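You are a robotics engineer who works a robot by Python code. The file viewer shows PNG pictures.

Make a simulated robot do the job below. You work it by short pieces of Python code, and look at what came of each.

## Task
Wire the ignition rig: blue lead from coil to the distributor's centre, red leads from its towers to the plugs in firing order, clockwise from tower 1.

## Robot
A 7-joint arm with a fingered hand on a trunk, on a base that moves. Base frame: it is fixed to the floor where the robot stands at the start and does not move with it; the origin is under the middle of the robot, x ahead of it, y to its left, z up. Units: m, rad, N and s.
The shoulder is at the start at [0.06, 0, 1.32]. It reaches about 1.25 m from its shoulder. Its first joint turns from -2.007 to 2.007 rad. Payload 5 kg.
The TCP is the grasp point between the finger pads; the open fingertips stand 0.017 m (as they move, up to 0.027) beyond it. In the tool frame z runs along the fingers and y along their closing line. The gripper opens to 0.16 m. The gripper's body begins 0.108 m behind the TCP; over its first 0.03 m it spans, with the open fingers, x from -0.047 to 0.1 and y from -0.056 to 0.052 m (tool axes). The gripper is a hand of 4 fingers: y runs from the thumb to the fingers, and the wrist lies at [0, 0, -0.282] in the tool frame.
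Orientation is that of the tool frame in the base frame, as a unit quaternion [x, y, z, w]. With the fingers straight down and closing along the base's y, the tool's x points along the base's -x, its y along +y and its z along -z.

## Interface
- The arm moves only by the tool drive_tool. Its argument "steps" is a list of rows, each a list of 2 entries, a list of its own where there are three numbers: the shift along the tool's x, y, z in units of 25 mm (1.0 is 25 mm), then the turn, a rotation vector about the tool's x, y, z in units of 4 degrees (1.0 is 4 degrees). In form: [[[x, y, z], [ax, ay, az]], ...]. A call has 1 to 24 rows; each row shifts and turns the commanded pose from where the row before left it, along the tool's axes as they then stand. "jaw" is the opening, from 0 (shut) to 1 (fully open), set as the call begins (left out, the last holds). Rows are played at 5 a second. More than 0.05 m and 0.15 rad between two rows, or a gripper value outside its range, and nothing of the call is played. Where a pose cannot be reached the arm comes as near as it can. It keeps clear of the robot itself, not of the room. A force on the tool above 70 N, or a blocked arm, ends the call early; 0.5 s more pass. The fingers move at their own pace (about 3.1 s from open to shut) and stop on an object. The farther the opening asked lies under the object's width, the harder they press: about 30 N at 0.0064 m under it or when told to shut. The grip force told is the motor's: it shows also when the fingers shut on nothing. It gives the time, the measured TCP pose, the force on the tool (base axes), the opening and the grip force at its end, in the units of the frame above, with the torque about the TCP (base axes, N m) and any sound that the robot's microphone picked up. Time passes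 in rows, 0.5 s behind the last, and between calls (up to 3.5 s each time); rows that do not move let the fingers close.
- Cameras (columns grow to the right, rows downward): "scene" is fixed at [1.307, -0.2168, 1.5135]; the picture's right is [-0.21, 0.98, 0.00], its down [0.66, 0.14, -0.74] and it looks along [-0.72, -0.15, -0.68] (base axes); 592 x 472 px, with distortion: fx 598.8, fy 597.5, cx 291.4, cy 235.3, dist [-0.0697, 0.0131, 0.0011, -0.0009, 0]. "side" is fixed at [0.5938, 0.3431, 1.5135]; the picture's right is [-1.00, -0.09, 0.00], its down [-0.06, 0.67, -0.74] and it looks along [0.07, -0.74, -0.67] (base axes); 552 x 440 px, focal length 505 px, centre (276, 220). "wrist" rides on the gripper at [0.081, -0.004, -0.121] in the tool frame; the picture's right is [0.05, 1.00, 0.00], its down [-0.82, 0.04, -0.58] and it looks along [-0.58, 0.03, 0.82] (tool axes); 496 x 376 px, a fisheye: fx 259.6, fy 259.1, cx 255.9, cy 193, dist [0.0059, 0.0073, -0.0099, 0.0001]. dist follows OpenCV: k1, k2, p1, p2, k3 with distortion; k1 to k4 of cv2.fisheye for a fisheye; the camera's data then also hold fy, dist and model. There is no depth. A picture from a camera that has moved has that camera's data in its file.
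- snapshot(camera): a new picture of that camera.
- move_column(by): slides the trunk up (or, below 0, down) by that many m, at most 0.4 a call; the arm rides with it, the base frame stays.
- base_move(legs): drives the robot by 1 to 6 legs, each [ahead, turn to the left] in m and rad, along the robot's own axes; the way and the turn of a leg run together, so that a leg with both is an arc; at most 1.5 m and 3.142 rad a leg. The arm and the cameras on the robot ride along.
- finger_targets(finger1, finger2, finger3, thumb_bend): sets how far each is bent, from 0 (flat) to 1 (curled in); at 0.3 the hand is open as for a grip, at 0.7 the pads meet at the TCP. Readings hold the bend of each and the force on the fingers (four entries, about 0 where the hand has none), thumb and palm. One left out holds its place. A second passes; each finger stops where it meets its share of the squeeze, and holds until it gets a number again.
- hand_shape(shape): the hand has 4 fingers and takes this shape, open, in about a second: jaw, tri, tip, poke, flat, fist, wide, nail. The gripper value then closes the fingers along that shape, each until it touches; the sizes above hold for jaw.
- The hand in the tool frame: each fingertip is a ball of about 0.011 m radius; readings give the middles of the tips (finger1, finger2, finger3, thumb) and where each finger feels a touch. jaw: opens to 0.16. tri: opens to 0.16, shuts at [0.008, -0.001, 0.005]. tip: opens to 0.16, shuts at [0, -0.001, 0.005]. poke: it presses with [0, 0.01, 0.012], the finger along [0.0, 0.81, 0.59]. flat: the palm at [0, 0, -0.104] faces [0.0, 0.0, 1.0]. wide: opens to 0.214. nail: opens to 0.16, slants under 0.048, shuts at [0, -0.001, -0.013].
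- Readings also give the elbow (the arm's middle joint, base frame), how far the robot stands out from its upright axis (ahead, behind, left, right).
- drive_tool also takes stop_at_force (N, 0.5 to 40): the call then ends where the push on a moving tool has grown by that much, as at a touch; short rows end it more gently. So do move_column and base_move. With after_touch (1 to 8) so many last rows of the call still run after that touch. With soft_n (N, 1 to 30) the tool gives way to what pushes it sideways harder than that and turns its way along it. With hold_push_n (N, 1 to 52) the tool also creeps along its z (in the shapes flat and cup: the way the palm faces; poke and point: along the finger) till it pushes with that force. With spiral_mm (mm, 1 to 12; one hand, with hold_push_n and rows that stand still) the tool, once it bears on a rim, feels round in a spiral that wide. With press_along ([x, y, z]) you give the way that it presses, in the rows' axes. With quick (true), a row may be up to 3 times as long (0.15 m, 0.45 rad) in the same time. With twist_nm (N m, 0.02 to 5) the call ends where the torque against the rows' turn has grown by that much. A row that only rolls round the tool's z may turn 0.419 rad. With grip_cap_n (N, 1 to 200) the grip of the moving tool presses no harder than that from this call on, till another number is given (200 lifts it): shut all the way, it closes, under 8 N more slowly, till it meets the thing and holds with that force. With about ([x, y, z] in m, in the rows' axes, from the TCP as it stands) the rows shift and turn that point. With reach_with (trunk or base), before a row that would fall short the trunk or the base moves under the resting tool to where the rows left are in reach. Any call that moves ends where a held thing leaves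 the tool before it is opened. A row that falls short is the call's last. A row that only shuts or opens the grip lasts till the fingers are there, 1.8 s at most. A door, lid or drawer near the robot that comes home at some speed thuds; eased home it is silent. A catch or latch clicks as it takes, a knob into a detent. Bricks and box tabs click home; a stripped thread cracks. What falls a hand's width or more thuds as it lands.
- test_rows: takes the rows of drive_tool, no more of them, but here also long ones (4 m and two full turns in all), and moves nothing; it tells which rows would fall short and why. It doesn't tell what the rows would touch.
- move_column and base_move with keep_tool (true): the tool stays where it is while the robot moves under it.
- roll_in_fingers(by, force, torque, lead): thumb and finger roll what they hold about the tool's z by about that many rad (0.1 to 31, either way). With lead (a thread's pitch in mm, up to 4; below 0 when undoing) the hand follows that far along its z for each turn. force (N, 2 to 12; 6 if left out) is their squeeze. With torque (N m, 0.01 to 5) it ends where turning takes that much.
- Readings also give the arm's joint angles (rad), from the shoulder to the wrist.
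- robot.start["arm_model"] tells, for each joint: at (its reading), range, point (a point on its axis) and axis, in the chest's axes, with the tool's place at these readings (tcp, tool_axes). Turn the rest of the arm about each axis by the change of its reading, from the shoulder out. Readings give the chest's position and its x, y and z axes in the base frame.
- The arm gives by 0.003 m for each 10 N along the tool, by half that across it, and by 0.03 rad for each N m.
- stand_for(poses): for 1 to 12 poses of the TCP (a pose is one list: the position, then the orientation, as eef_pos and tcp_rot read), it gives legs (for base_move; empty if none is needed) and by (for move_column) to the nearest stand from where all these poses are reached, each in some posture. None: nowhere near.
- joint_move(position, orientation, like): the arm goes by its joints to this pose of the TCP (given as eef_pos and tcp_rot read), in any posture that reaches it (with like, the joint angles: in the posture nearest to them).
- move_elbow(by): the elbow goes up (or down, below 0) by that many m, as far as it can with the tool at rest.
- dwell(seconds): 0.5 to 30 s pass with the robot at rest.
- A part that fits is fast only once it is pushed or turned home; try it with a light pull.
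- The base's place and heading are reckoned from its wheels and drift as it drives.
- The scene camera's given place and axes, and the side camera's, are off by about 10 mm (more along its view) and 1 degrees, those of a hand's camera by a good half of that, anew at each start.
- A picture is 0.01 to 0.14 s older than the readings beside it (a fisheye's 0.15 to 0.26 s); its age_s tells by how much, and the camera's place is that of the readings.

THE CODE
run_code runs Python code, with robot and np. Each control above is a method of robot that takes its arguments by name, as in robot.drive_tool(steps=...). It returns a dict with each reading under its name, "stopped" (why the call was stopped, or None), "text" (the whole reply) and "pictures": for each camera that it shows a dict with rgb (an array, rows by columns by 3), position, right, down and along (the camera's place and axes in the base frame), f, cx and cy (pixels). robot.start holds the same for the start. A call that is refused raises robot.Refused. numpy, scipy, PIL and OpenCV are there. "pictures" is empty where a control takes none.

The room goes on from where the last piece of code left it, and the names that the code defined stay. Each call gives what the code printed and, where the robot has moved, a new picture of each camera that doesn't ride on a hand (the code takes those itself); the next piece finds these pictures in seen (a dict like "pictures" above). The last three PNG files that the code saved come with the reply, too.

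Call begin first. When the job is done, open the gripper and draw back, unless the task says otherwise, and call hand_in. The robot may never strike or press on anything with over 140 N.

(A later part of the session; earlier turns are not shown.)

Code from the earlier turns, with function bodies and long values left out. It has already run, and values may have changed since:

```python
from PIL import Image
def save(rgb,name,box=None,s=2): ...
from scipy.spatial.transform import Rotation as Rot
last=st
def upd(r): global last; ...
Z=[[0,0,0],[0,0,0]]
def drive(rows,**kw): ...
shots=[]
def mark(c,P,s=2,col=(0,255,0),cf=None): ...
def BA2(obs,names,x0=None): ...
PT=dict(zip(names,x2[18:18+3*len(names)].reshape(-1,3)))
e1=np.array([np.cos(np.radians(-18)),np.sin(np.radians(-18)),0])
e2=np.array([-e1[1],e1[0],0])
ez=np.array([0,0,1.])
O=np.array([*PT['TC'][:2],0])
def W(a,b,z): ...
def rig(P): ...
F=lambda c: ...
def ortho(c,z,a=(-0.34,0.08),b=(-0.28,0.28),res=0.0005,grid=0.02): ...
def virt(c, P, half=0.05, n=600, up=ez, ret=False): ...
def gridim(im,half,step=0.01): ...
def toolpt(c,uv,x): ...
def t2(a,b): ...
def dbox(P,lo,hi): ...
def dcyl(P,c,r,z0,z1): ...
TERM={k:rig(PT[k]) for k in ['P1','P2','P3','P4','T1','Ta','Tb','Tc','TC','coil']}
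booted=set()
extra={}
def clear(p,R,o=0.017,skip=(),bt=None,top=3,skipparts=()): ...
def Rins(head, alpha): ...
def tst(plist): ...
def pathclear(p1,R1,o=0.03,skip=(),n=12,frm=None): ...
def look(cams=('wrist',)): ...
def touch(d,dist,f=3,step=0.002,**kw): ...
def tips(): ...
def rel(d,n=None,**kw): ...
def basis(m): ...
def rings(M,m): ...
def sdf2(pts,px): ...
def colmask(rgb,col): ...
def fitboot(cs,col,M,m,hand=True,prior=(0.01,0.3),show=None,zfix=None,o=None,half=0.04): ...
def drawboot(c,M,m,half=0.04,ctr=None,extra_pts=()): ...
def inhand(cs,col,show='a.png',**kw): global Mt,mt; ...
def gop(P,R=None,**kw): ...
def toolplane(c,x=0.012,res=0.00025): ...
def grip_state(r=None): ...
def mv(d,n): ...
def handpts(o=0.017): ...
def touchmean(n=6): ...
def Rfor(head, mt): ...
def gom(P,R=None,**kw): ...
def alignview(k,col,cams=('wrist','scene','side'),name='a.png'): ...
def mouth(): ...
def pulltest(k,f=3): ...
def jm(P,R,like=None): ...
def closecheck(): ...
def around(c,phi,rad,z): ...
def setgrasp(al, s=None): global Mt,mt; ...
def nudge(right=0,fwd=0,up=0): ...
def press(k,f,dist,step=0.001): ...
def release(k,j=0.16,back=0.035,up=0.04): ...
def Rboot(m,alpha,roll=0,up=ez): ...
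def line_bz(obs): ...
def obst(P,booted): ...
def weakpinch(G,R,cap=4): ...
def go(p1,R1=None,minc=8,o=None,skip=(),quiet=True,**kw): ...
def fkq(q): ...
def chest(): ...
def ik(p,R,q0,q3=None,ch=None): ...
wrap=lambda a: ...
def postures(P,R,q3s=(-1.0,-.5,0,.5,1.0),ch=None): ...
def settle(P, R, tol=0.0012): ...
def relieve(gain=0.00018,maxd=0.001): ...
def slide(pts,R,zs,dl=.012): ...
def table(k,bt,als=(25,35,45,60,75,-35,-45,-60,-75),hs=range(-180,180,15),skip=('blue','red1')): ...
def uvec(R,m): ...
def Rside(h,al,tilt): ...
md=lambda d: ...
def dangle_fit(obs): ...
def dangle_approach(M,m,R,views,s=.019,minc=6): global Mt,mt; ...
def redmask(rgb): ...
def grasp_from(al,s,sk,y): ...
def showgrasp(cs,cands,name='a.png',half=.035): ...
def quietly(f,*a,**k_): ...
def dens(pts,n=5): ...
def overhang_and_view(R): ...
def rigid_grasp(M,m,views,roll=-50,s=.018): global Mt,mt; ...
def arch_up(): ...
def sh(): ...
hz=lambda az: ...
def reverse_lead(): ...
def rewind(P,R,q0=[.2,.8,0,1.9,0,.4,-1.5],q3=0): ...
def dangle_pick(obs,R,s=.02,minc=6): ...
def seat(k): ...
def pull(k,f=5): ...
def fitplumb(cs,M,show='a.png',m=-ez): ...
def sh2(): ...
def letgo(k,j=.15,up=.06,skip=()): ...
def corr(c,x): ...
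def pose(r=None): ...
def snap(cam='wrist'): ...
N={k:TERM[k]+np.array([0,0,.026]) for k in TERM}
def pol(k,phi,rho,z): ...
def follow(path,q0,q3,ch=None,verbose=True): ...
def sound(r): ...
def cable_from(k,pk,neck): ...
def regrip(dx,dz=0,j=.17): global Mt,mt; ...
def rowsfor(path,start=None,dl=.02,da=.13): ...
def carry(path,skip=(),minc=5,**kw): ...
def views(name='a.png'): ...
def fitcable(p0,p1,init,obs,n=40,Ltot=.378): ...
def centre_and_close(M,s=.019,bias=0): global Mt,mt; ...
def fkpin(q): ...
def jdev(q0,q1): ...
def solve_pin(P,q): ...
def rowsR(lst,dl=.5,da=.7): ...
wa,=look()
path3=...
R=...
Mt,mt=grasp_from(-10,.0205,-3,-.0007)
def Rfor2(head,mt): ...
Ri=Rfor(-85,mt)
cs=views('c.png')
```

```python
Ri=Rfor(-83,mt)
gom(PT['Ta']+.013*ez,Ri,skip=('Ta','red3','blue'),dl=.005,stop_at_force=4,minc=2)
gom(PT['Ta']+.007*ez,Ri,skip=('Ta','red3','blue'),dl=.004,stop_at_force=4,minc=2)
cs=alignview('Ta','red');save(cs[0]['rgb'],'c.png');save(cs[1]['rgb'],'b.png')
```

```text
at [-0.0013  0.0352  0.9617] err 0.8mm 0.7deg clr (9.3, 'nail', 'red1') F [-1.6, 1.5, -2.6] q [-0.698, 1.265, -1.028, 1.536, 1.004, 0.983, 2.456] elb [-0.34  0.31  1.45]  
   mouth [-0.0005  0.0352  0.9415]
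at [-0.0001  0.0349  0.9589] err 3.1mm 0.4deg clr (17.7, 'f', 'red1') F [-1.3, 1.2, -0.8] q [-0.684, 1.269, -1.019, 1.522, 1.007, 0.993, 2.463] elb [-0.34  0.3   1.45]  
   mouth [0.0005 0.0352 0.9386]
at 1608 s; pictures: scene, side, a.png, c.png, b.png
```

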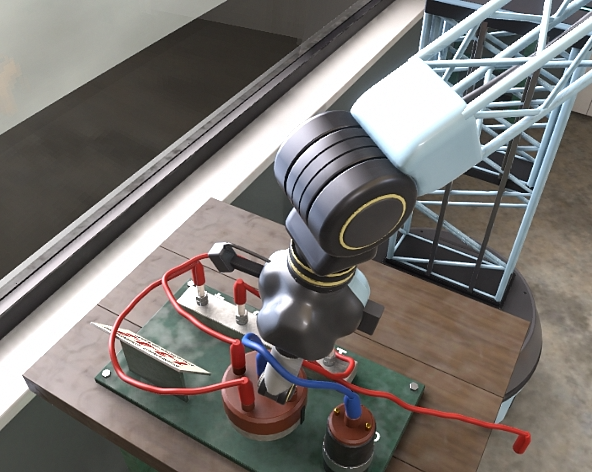

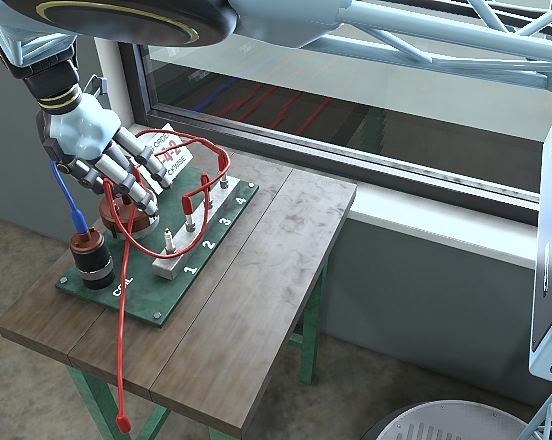

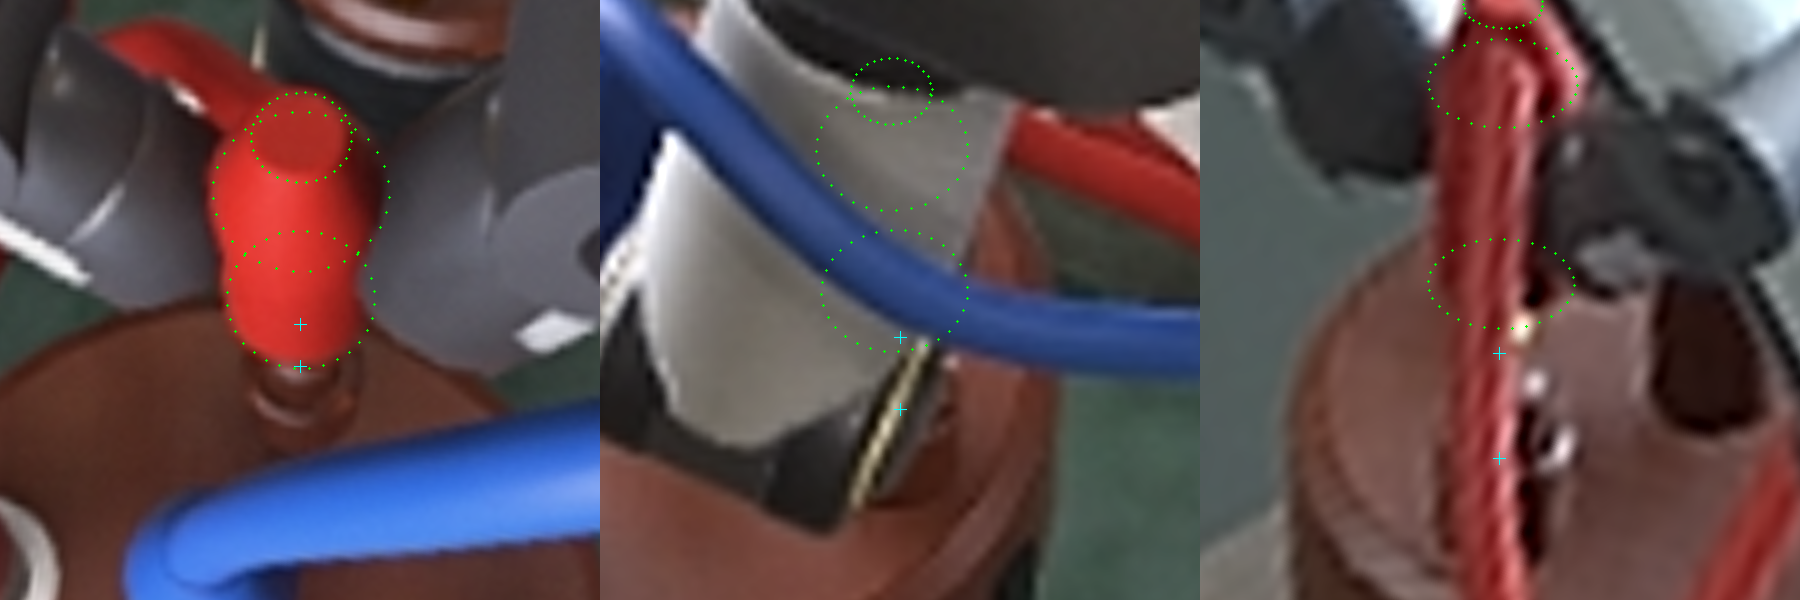

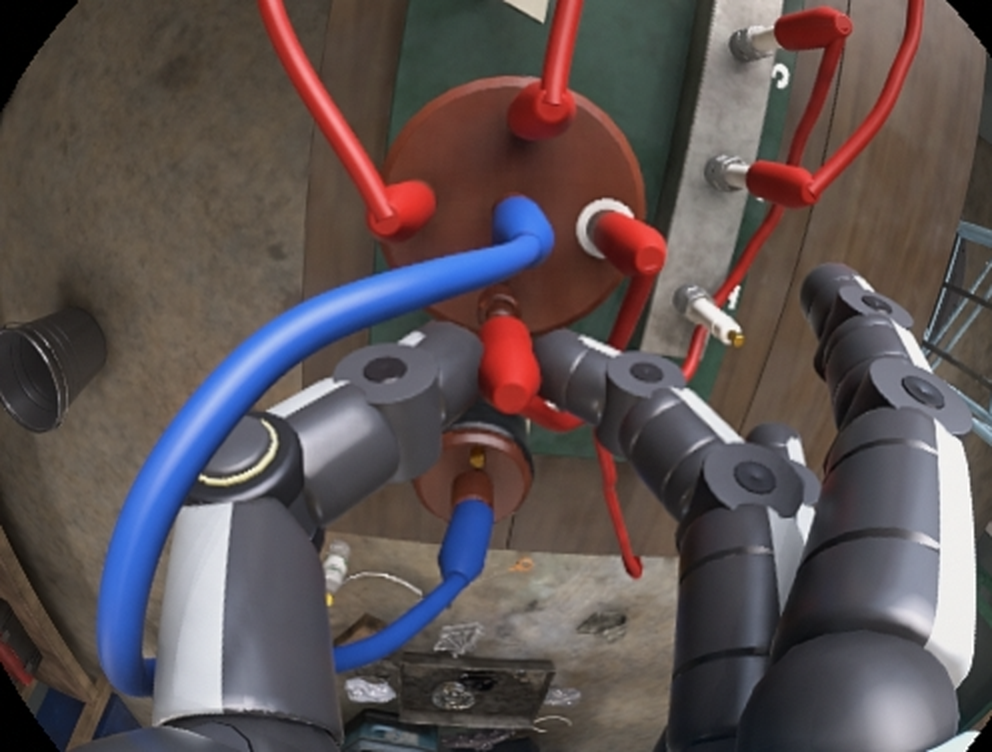

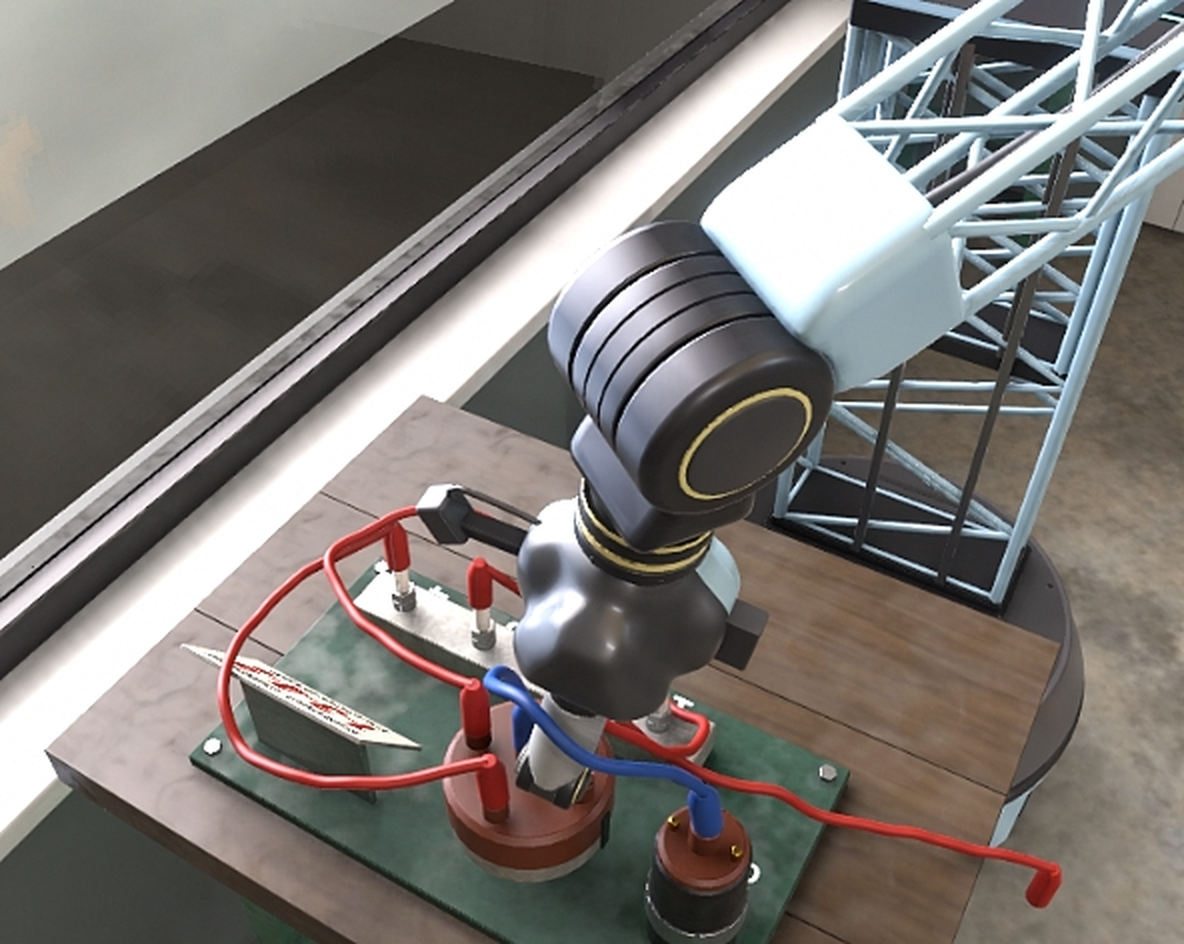

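```python
old=[c for c in shots if c['name']=='scene'][-6];olds=[c for c in shots if c['name']=='side'][-6]
ims=[np.hstack([virt(c,PT['coil']+.01*ez,.04,450) for c in (old,cs[1],olds,cs[2])]),np.hstack([virt(c,PT['TC']+.01*ez,.04,450) for c in (old,cs[1])]+[virt(cs[0],PT[k]+.01*ez,.04,450) for k in('TC','coil')])]
Image.fromarray(np.vstack(ims)).save('a.png')
r=upd(robot.dwell(seconds=1.5));print(r['mean force'],r['ft_torque'],r.get('heard'))
```

```text
[-0.84, 1.4, -1.58] [-0.12, 0.0, 0.08] None
at 1609 s; pictures: scene, side, a.png
```

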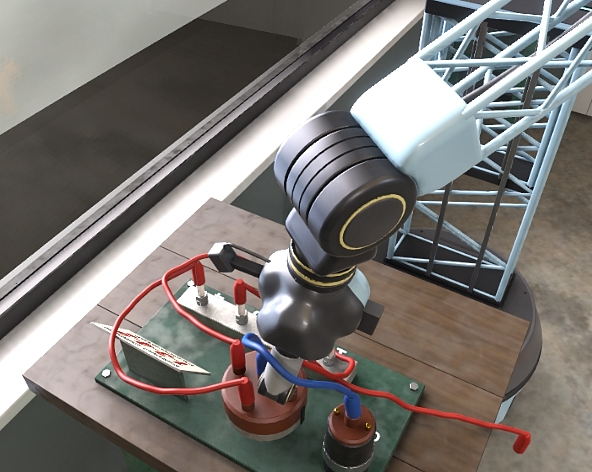

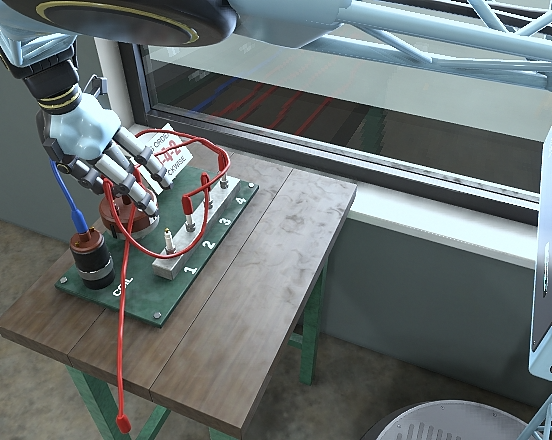

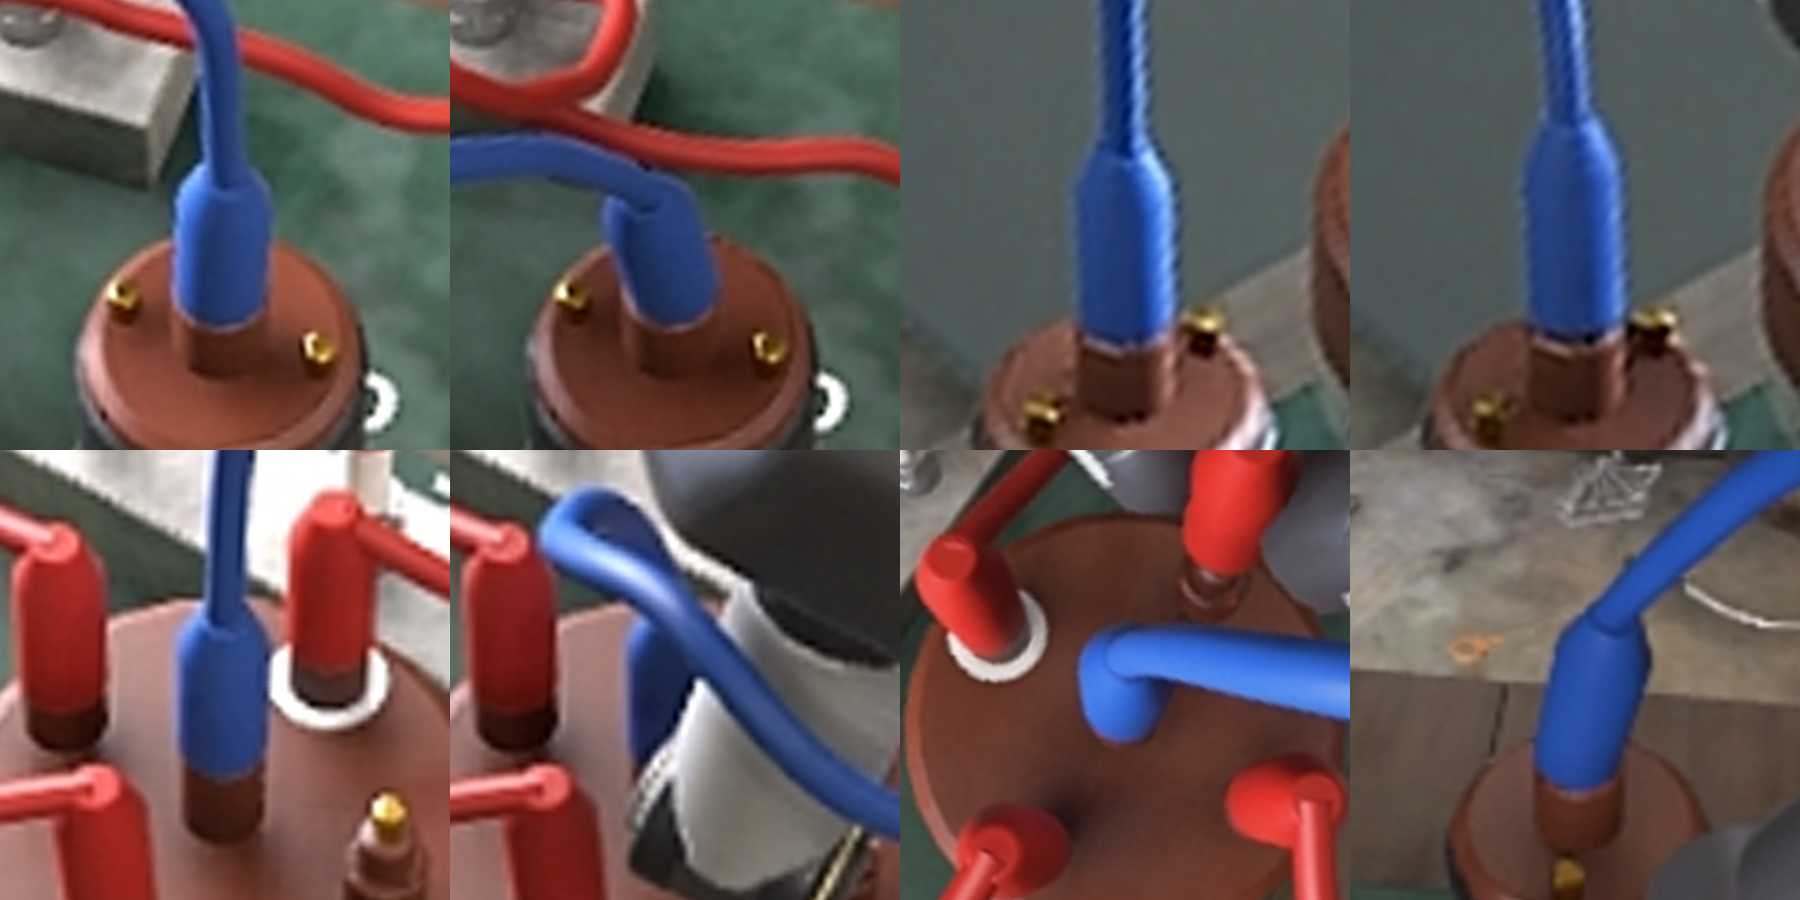

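```python
Ri=Rfor(-77,mt)
print(clear(PT['Ta']-.014*ez-Ri@Mt,Ri,.014,skip=('Ta','red3','blue','red1'),top=4))
gom(PT['Ta']+.004*ez+.0005*e1-.0006*e2,Ri,skip=('Ta','red3','blue','red1'),dl=.003,da=.04,stop_at_force=4,minc=2)
r=upd(robot.dwell(seconds=1.0));print(r['mean force'],r['ft_torque'],r.get('heard'))
cs=alignview('Ta','red')
def bluecheck(name='b.png'):
    Image.fromarray(np.hstack([virt(c,PT['coil']+.01*ez,.04,450) for c in cs]+[virt(cs[0],PT['TC']+.01*ez,.04,450)])).save(name)
bluecheck()
```

```text
[(8.9, 'i1', 'P2'), (12.2, 'f', 'T1'), (16.8, 'ftip', 'TC'), (17.5, 'ftip', 'T1')]
at [-0.0008  0.0362  0.9524] err 1.4mm 0.5deg clr (14.3, 'f', 'T1') F [-0.3, 0.0, 0.0] q [-0.684, 1.26, -0.997, 1.539, 1.004, 0.946, 2.36] elb [-0.34  0.3   1.45]  
   mouth [-0.0001  0.0365  0.9321]
[-0.38, 0.18, -0.24] [-0.02, -0.06, 0.02] None
at 1612 s; pictures: scene, side, a.png, b.png
```

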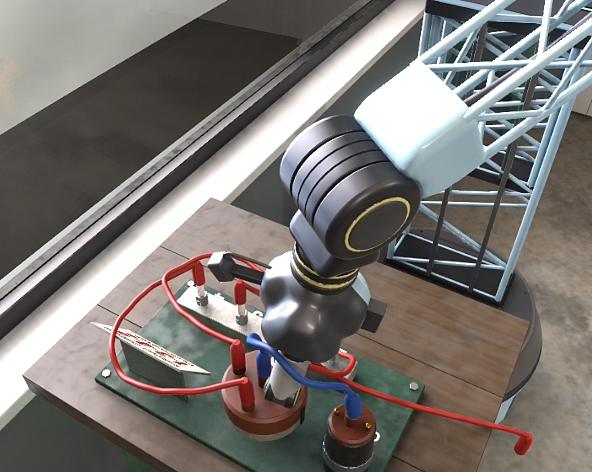

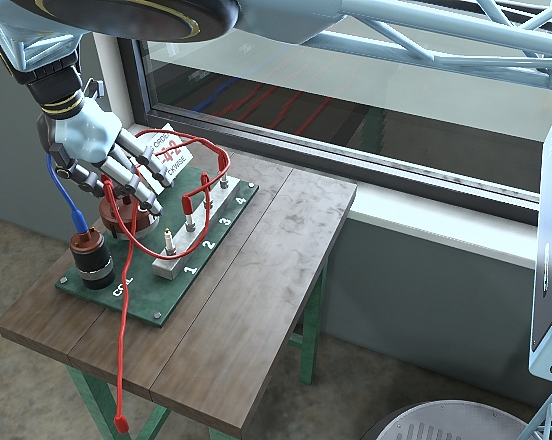

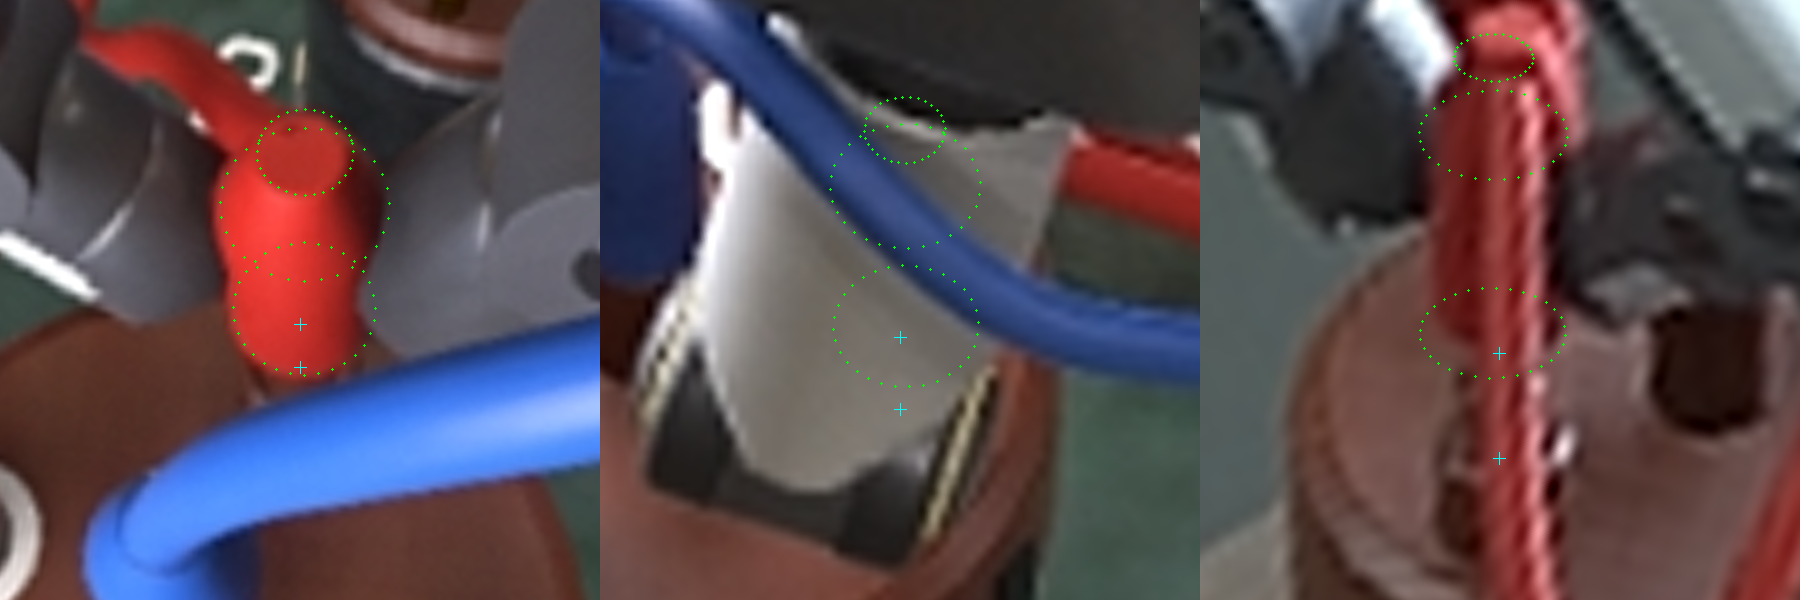

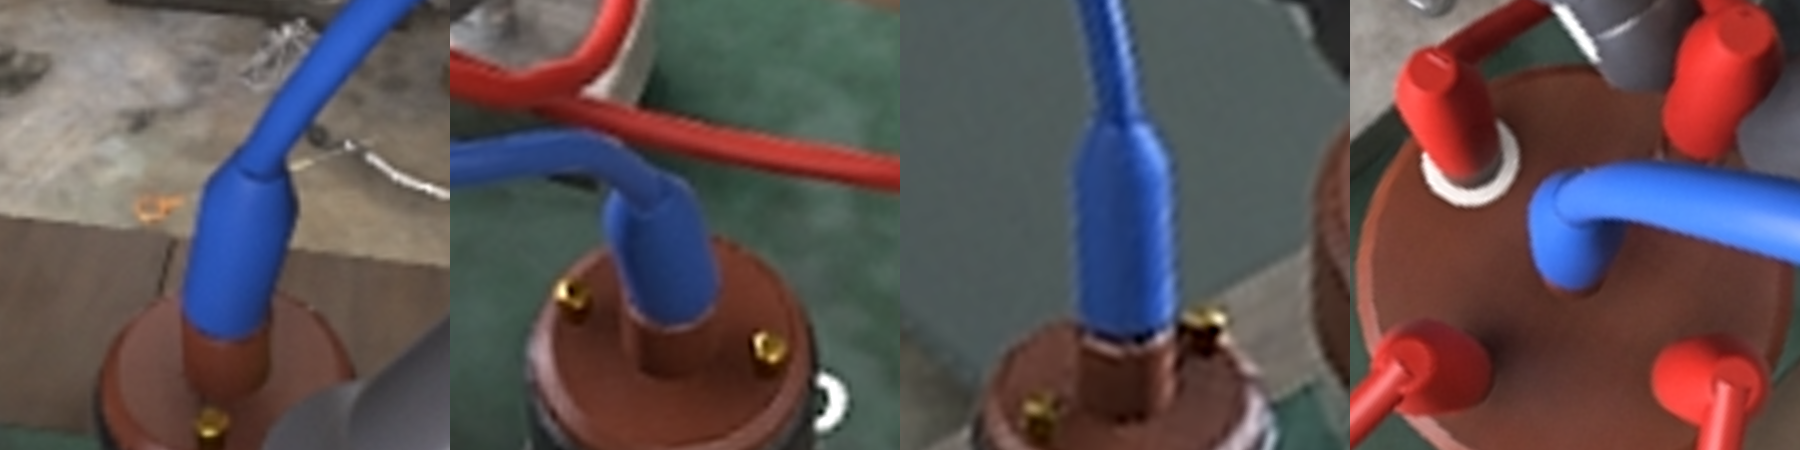

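```python
ok=seat('Ta');print(ok)
cs=alignview('Ta','red');bluecheck()
```

```text
press 4 mouth-PT [ 0.7  1.2 -7.7] F [-0.9, 0.0, 0.4] T [0.0, -0.04, -0.03] ff [0.0, 23.6, 0.0, 0.1, 22.5, 0.0] HEARD None | stopped in row 15: the force on the tool
  side force [-1.2 -0.1  0.3] shift [-0.22 -0.01  0.  ]
press 12 mouth-PT [  0.7   0.2 -12.7] F [-0.4, -0.6, 1.7] T [-0.03, 0.0, -0.02] ff [0.0, 25.1, 0.0, 0.0, 24.8, 0.0] HEARD None | stopped in row 18: the force on the tool
  side force [-0.5 -0.3  1.4] shift [-0.09 -0.05  0.  ]
press 16 mouth-PT [  0.8   1.3 -17.2] F [-0.1, -1.0, 2.1] T [0.0, -0.06, -0.03] ff [0.0, 25.2, 0.1, 0.0, 25.0, 0.1] HEARD snap | stopped in row 23: the force on the tool
True
at 1627 s; pictures: scene, side, a.png, b.png
```

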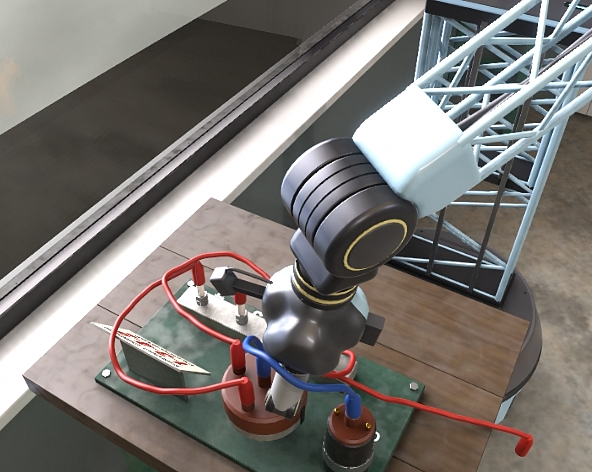

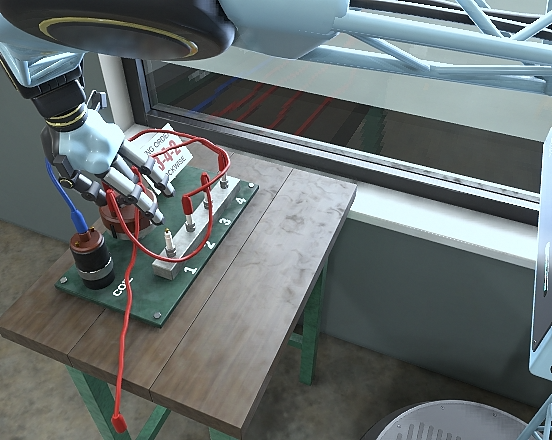

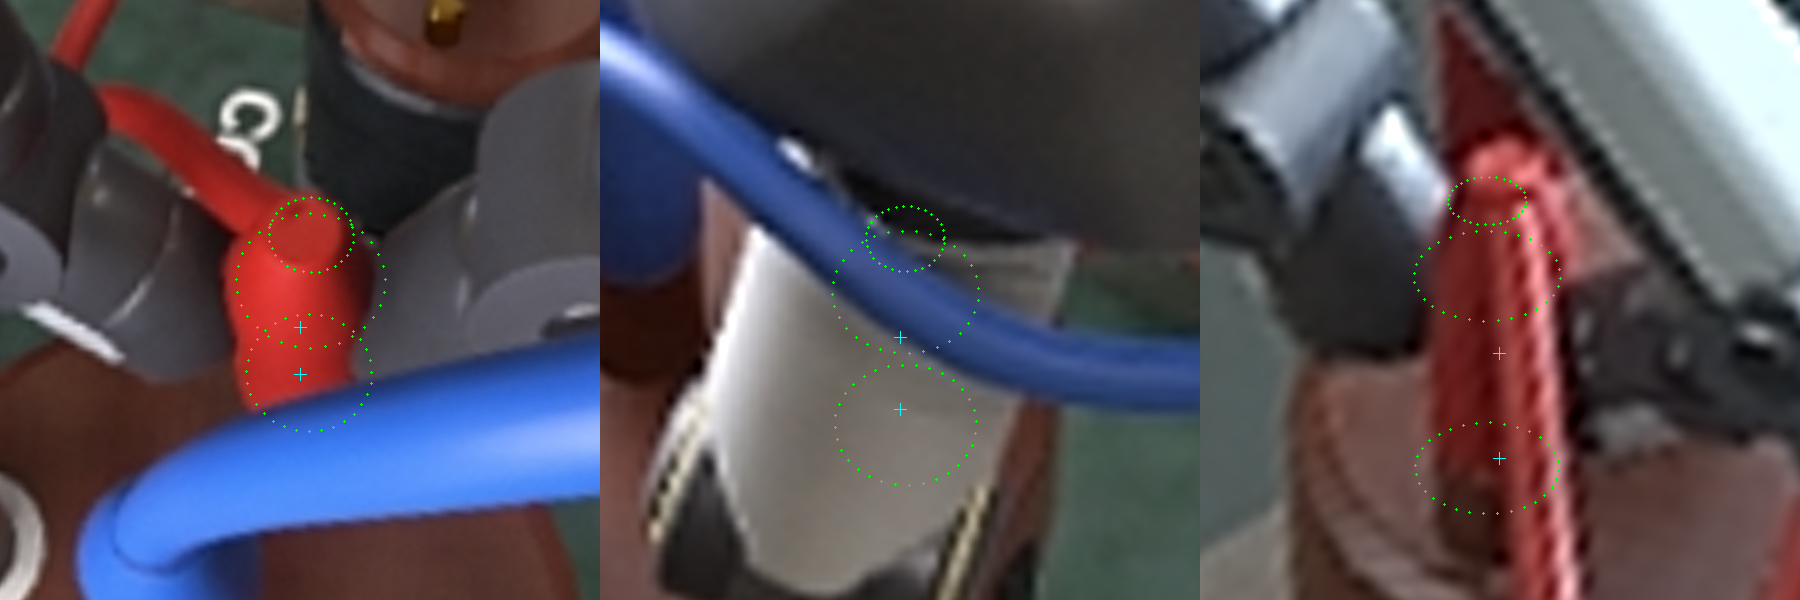

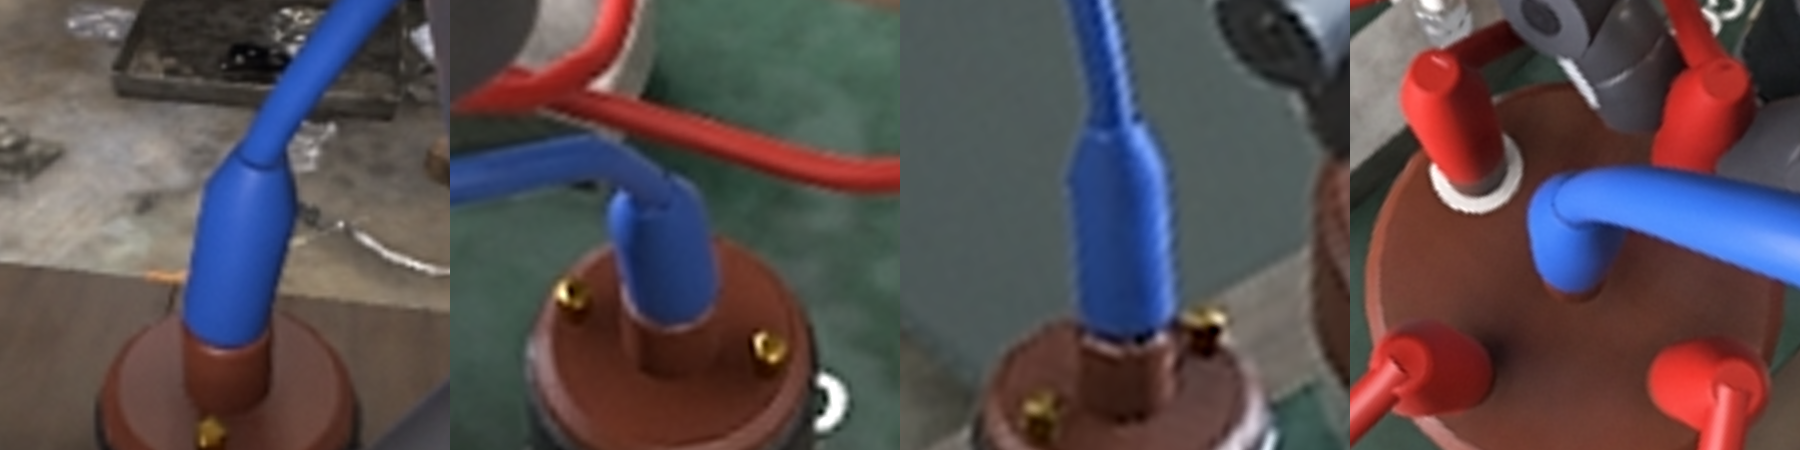

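```python
pull('Ta')
drive([Z]*2,jaw=.15);drive([Z]*3);grip_state();booted.add('Ta')
p0,R0=pose();ux=hz(103);uy=hz(193)
for dx,dy,dz in[(10,2,6),(19,9,14),(25,20,26),(25,40,40),(20,70,48),(15,110,55)]:
    tgt=p0+(dx*ux+dy*uy+dz*ez)/1000
    print(clear(tgt,R0,.023,skip=('blue','red3','red1'),top=2))
    r=go(tgt,R0,skip=('blue','red3','red1'),dl=.005,minc=-1,stop_at_force=4)
    if r['stopped'] or r.get('heard'): print('STOP',r.get('heard'));break
cs=views('c.png');bluecheck();save(cs[1]['rgb'],'a.png')
```

```text
pull from Fz 2.94 : rose 0.8 stopped [-2.4, -0.2, -1.1] None
reseat [ -0.4   1.5 -16.6] None
  t 1634.0 op 0.0241 F 0.0 [0.1, 0.0, 0.1, 0.0, 0.0, 0.1] tips [[29.7, 125.0, -14.4], [-0.2, 23.1, 6.5], [-29.7, 125.0, -15.1], [0.0, -24.5, 4.5]] touch [] 
[(3.3, 'ttip', 'Ta'), (5.8, 'ftip', 'Ta')]
at [-0.005   0.0454  0.9383] err 1.6mm 0.1deg clr (2.0, 'ftip', 'Ta') F [-1.1, 0.3, -0.8] q [-0.695, 1.271, -0.983, 1.546, 1.014, 0.929, 2.367] elb [-0.35  0.31  1.45]  
[(3.5, 'ttip', 'Ta'), (9.7, 'nail', 'Ta')]
at [-0.0113  0.0533  0.946 ] err 1.5mm 0.1deg clr (2.3, 'ttip', 'Ta') F [-0.2, 0.3, 0.4] q [-0.716, 1.253, -0.986, 1.571, 1.009, 0.927, 2.37] elb [-0.35  0.32  1.46]  
[(7.4, 'nail', 'Ta'), (8.3, 'ttip', 'Ta')]
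at [-0.0247  0.0556  0.9588] err 0.9mm 0.1deg clr (4.1, 'ttip', 'Ta') F [-0.7, 0.8, -0.8] q [-0.738, 1.225, -0.993, 1.614, 1.002, 0.923, 2.361] elb [-0.36  0.32  1.47]  
[(13.3, 'ttip', 'Ta'), (14.2, 't', 'Ta')]
at [-0.0429  0.0541  0.9733] err 2.5mm 0.1deg clr (6.3, 'nail', 'Ta') F [0.6, 0.2, -0.5] q [-0.761, 1.185, -1.0, 1.679, 0.997, 0.908, 2.337] elb [-0.37  0.33  1.49]  
[(32.1, 'ttip', 'T1'), (32.3, 't', 'Ta')]
at [-0.0734  0.038   0.9827] err 3.3mm 0.1deg clr (14.0, 'ttip', 'Ta') F [-0.6, 0.3, 0.4] q [-0.784, 1.152, -1.012, 1.775, 1.021, 0.874, 2.271] elb [-0.38  0.33  1.51]  
[(46.3, 't', 'T1'), (46.3, 'ttip', 'T1')]
at [-0.1105  0.0278  0.987 ] err 1.7mm 0.1deg clr (30.9, 'nail', 'T1') F [-0.5, 0.7, -0.1] q [-0.803, 1.105, -1.007, 1.878, 1.031, 0.824, 2.211] elb [-0.39  0.33  1.53]
at 1643 s; pictures: scene, side, c.png, b.png, a.png
```

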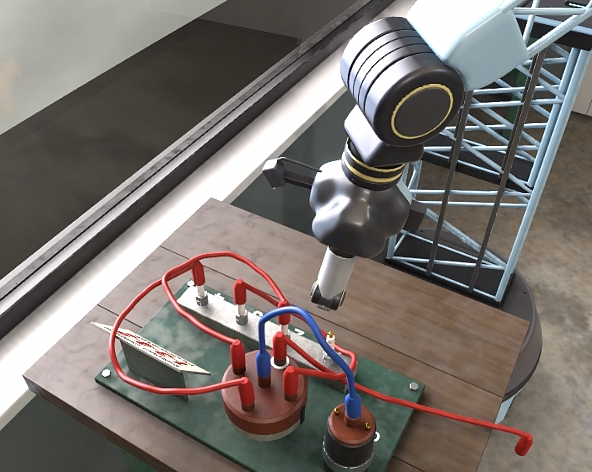

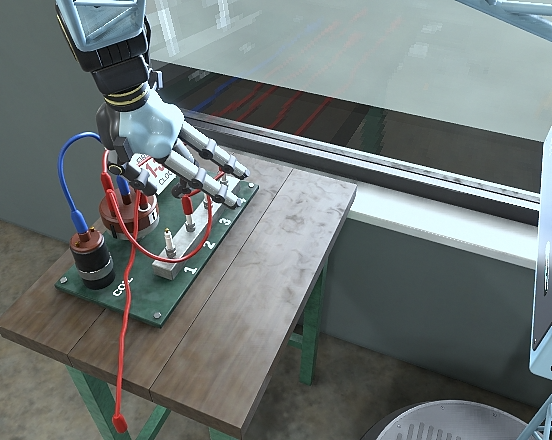

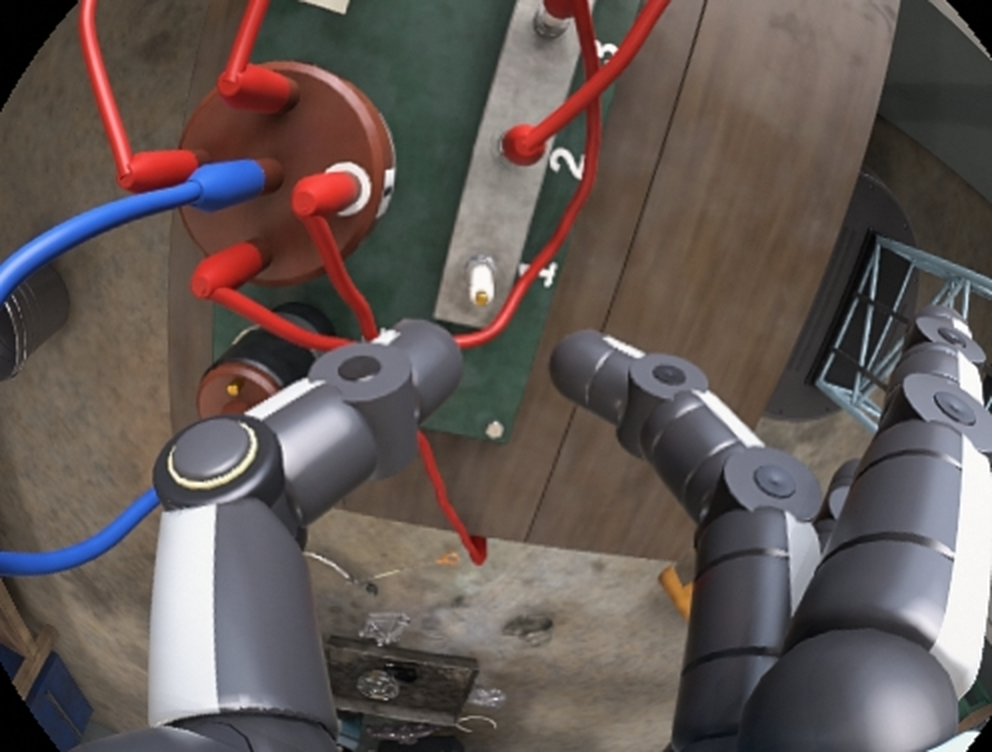

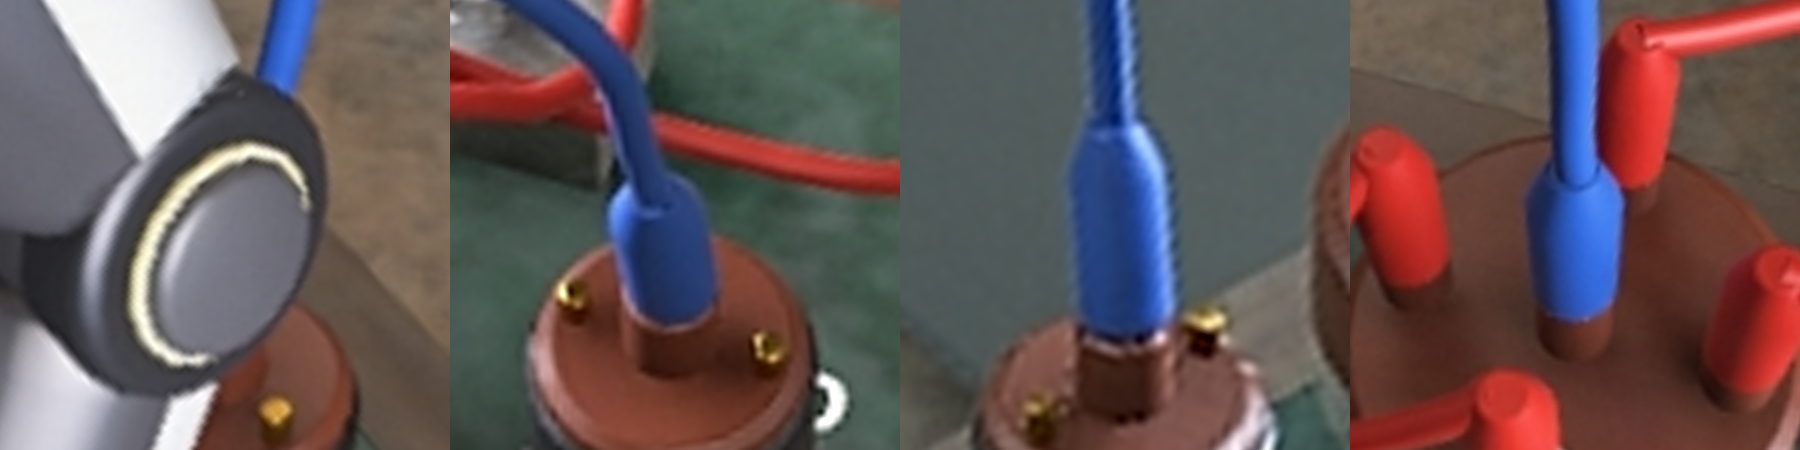

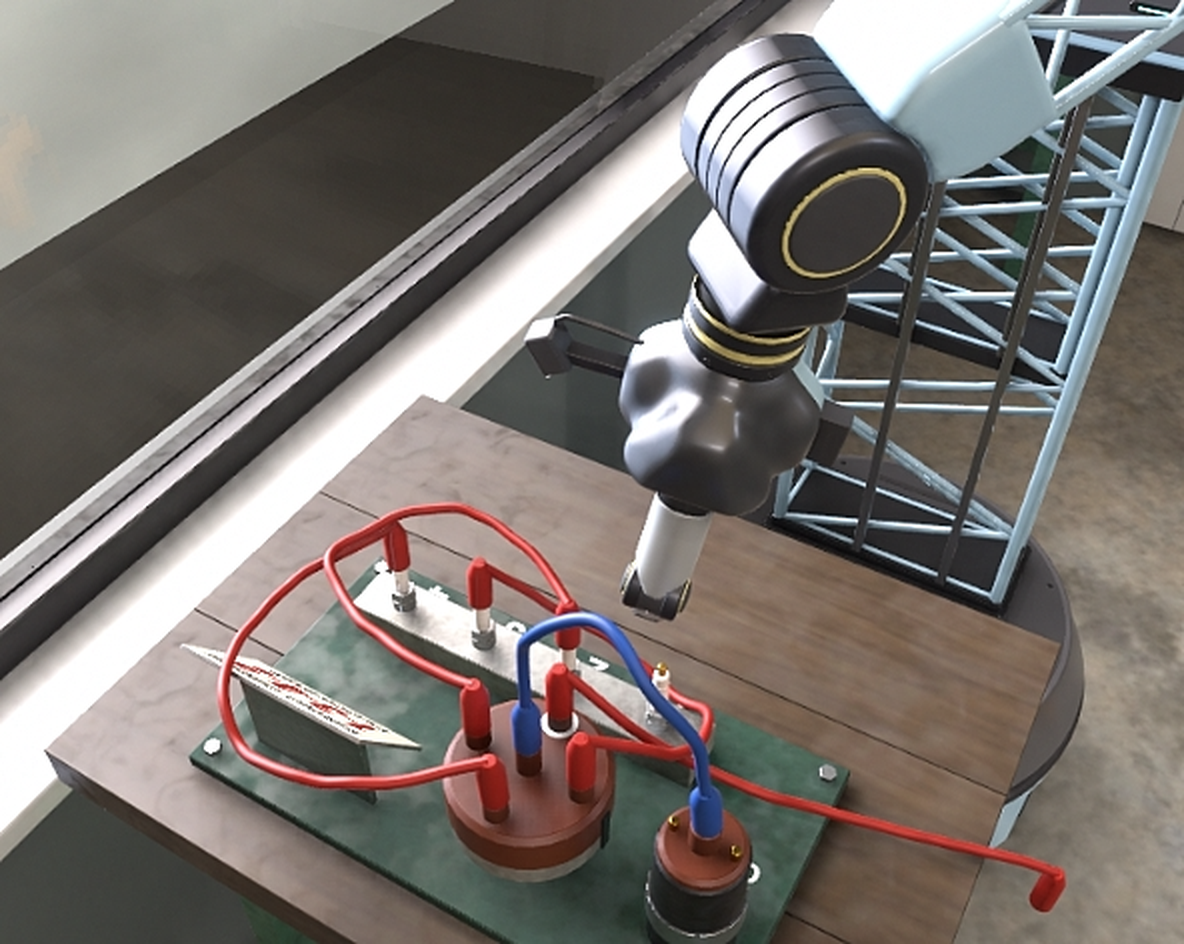

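```python
sc=[(600,743),(640,748),(680,752),(705,738),(709,715),(690,703),(650,668),(610,628),(560,603),(520,582)]
wr=[(240,305),(300,338),(345,345),(470,342),(500,325),(522,285),(560,245),(590,180),(596,110),(590,40)]
sd=[(232,420),(255,470),(285,505),(330,523),(375,515),(405,490),(418,450),(417,400)]
C=fitcable(N['Ta'],N['P3'],[(-.035,.075,.92),(-.085,.085,.885),(-.13,.05,.87),(-.145,0,.875),(-.135,-.05,.895)],[(cs[1],sc),(cs[2],sd),(cs[0],wr)])
print(C[::4].round(3));extra['red3']=(C,.004)
sc=[(525,680),(522,645),(545,625),(580,618),(612,630),(640,675),(680,715),(698,750),(702,780)]
Cb=fitcable(N['TC'],N['coil']+[.004,-.003,0],[(.003,0,1.01),(.015,.02,1.055),(.02,.06,1.07),(.018,.1,1.05),(.01,.113,1.01)],[(cs[1],sc),(cs[2],[(150,410),(128,370),(119,325),(130,290),(160,268),(195,268)])],Ltot=.27)
print(Cb[::4].round(3));extra['blue']=(Cb,.004)
extra['red1']=(dens(np.array([N['T1'],[-.052,.05,.905],[-.07,.1,.868],[-.10,.18,.83],[-.13,.26,.805],[-.155,.31,.785],[-.155,.31,.75]]),5),.004)
table('coil',booted,als=(25,35,45,60,-35,-45,-60),skip=())
```

```text
[[-0.     0.036  0.955]
 [-0.025  0.056  0.929]
 [-0.054  0.073  0.905]
 [-0.086  0.081  0.882]
 [-0.113  0.068  0.859]
 [-0.133  0.039  0.843]
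 [-0.146  0.003  0.843]
 [-0.147 -0.032  0.858]
 [-0.135 -0.061  0.882]
 [-0.118 -0.087  0.907]]
[[ 0.     0.     0.963]
 [-0.    -0.001  0.991]
 [ 0.004  0.002  1.019]
 [ 0.011  0.01   1.044]
 [ 0.011  0.028  1.067]
 [ 0.011  0.053  1.077]
 [ 0.019  0.078  1.07 ]
 [ 0.02   0.097  1.049]
 [ 0.013  0.106  1.022]
 [ 0.007  0.11   0.993]]
coil booted ['P2', 'P3', 'P4', 'T1', 'TC', 'Ta', 'Tb', 'Tc', 'coil']
      -180 -165 -150 -135 -120 -105  -90  -75  -60  -45  -30  -15    0   15   30   45   60   75   90  105  120  135  150  165
  25     .    .    .    4   10   10   11   11   12   13   12   11   10    9   -1    .    .    .    .    .    .    .    .    .
  35     .    .   -2   10   10   10   11   11   12   13   12   11   10    9    8   -1    .    .    .    .    .    .    .    .
  45     .   -2    1   10   10   10   11   11   12   13   12   11   10    9    4    7    .    .    .    .    .    .    .    .
  60     .    0    8   10   10   10   10   11   12   13   12   11   10    9   -2    .   -1    .    .    .    .    .    .    .
 -35     5    8    8    7    8    8    9   10   11   12    .    .    .    .    .    .    .    .    .    .    .    .    .   -2
 -45     9    9    8    8    8    8    9   10   11   12    1    .    .    .    .    .    .    .    .    .    .    .    4   10
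 -60    10    9    8    8    8    9    9   10   11   12    1    .    .    .    .    .    .    .    .    .    .    .    .   11
at 1643 s; pictures: none, as the robot has not moved
```

```python
drive([Z]*2,jaw=.2)
gop(W(-.16,.09,1.04),Rins(-77,-10))
gop(W(-.15,.14,1.04),Rins(170,-10))
gop(W(-.12,.17,1.02),Rins(-60,25));wa,=look()
R=Rins(-48,38);Gc=PT['coil']+.008*ez
gop(Gc-.05*hz(-48)+.012*ez,R);cs=look(('wrist','scene','side'))
Mb,mb=fitboot([wa]+cs,'blue',PT['coil']-.012*ez,-ez+.12*hz(140),show='a.png',prior=(.004,.3))
print(rig(Mb)-TERM['coil'],rig(O+mb));save(cs[0]['rgb'],'b.png')
```

```text
at [-0.16    0.0875  1.0404] err 2.5mm 0.6deg clr (44.6, 'ttip', 'T1') F [0.5, 0.7, -1.1] q [-1.007, 0.984, -1.086, 2.037, 1.014, 0.789, 2.265] elb [-0.48  0.37  1.58]  
at [-0.1561  0.1139  1.0393] err 26.1mm 60.6deg clr (94.7, 't', 'blue') F [0.1, 0.7, 0.5] q [-1.094, 1.74, -1.698, 1.902, 1.511, 1.724, 3.012] elb [-0.47  0.45  1.25]  {'out of reach, approached as far as the arm can': 'row 9 (row 9: joint 7 at its end (1 is at the shoulder); short by 0.002 m and 0.07 rad)'}
Traceback (most recent call last):
  File "code216", line 3, in <module>
    gop(W(-.15,.14,1.04),Rins(170,-10))
    ~~~^^^^^^^^^^^^^^^^^^^^^^^^^^^^^^^^
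  File "code23", line 5, in gop
    return go(P-R@PIN,R,**kw)
  File "code63", line 13, in go
    if e>8: raise Exception('not reached')
            ^^^^^^^^^^^^^^^^^^^^^^^^^^^^^^
Exception: not reached
at 1649 s; pictures: scene, side
```

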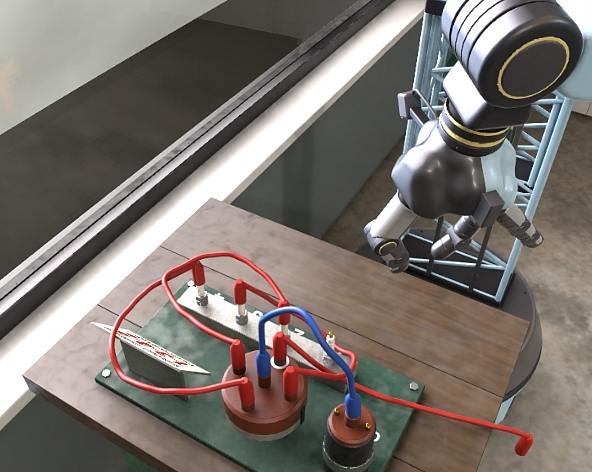

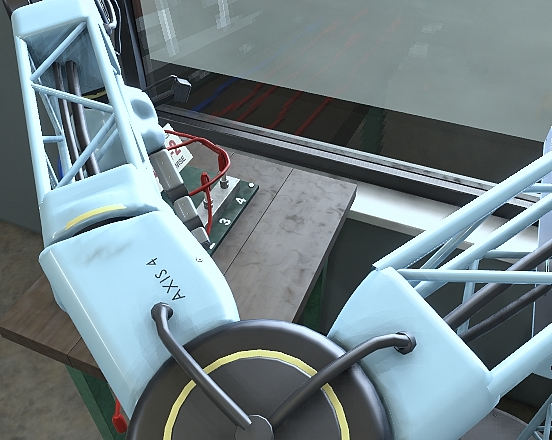

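```python
print(last.get('heard'))
p,R=pose()
gop(W(-.16,.0,1.12),R)
gop(W(-.16,-.02,1.12),Rins(100,3))
gop(W(-.16,-.02,1.12),Rins(190,5))
print(last['joint angles'])
```

```text
None
at [-0.1592 -0.0003  1.1214] err 1.7mm 0.3deg clr (97.7, 't', 'blue') F [-0.3, 0.6, 0.5] q [-0.923, 1.583, -1.754, 1.932, 1.349, 1.688, 2.793] elb [-0.4   0.4   1.32]  
at [-0.1592 -0.0198  1.1175] err 2.6mm 0.3deg clr (136.4, 't', 'blue') F [0.1, 0.1, -0.5] q [-0.852, 1.443, -1.656, 2.007, 1.436, 1.641, 1.805] elb [-0.38  0.37  1.39]  
at [-0.1597 -0.0203  1.1217] err 1.8mm 0.4deg clr (133.7, 't', 'blue') F [-0.3, 0.0, -0.3] q [-0.866, 1.356, -1.595, 1.948, 1.278, 1.541, 0.318] elb [-0.39  0.37  1.42]  
[-0.866, 1.356, -1.595, 1.948, 1.278, 1.541, 0.318]
at 1656 s; pictures: scene, side
```

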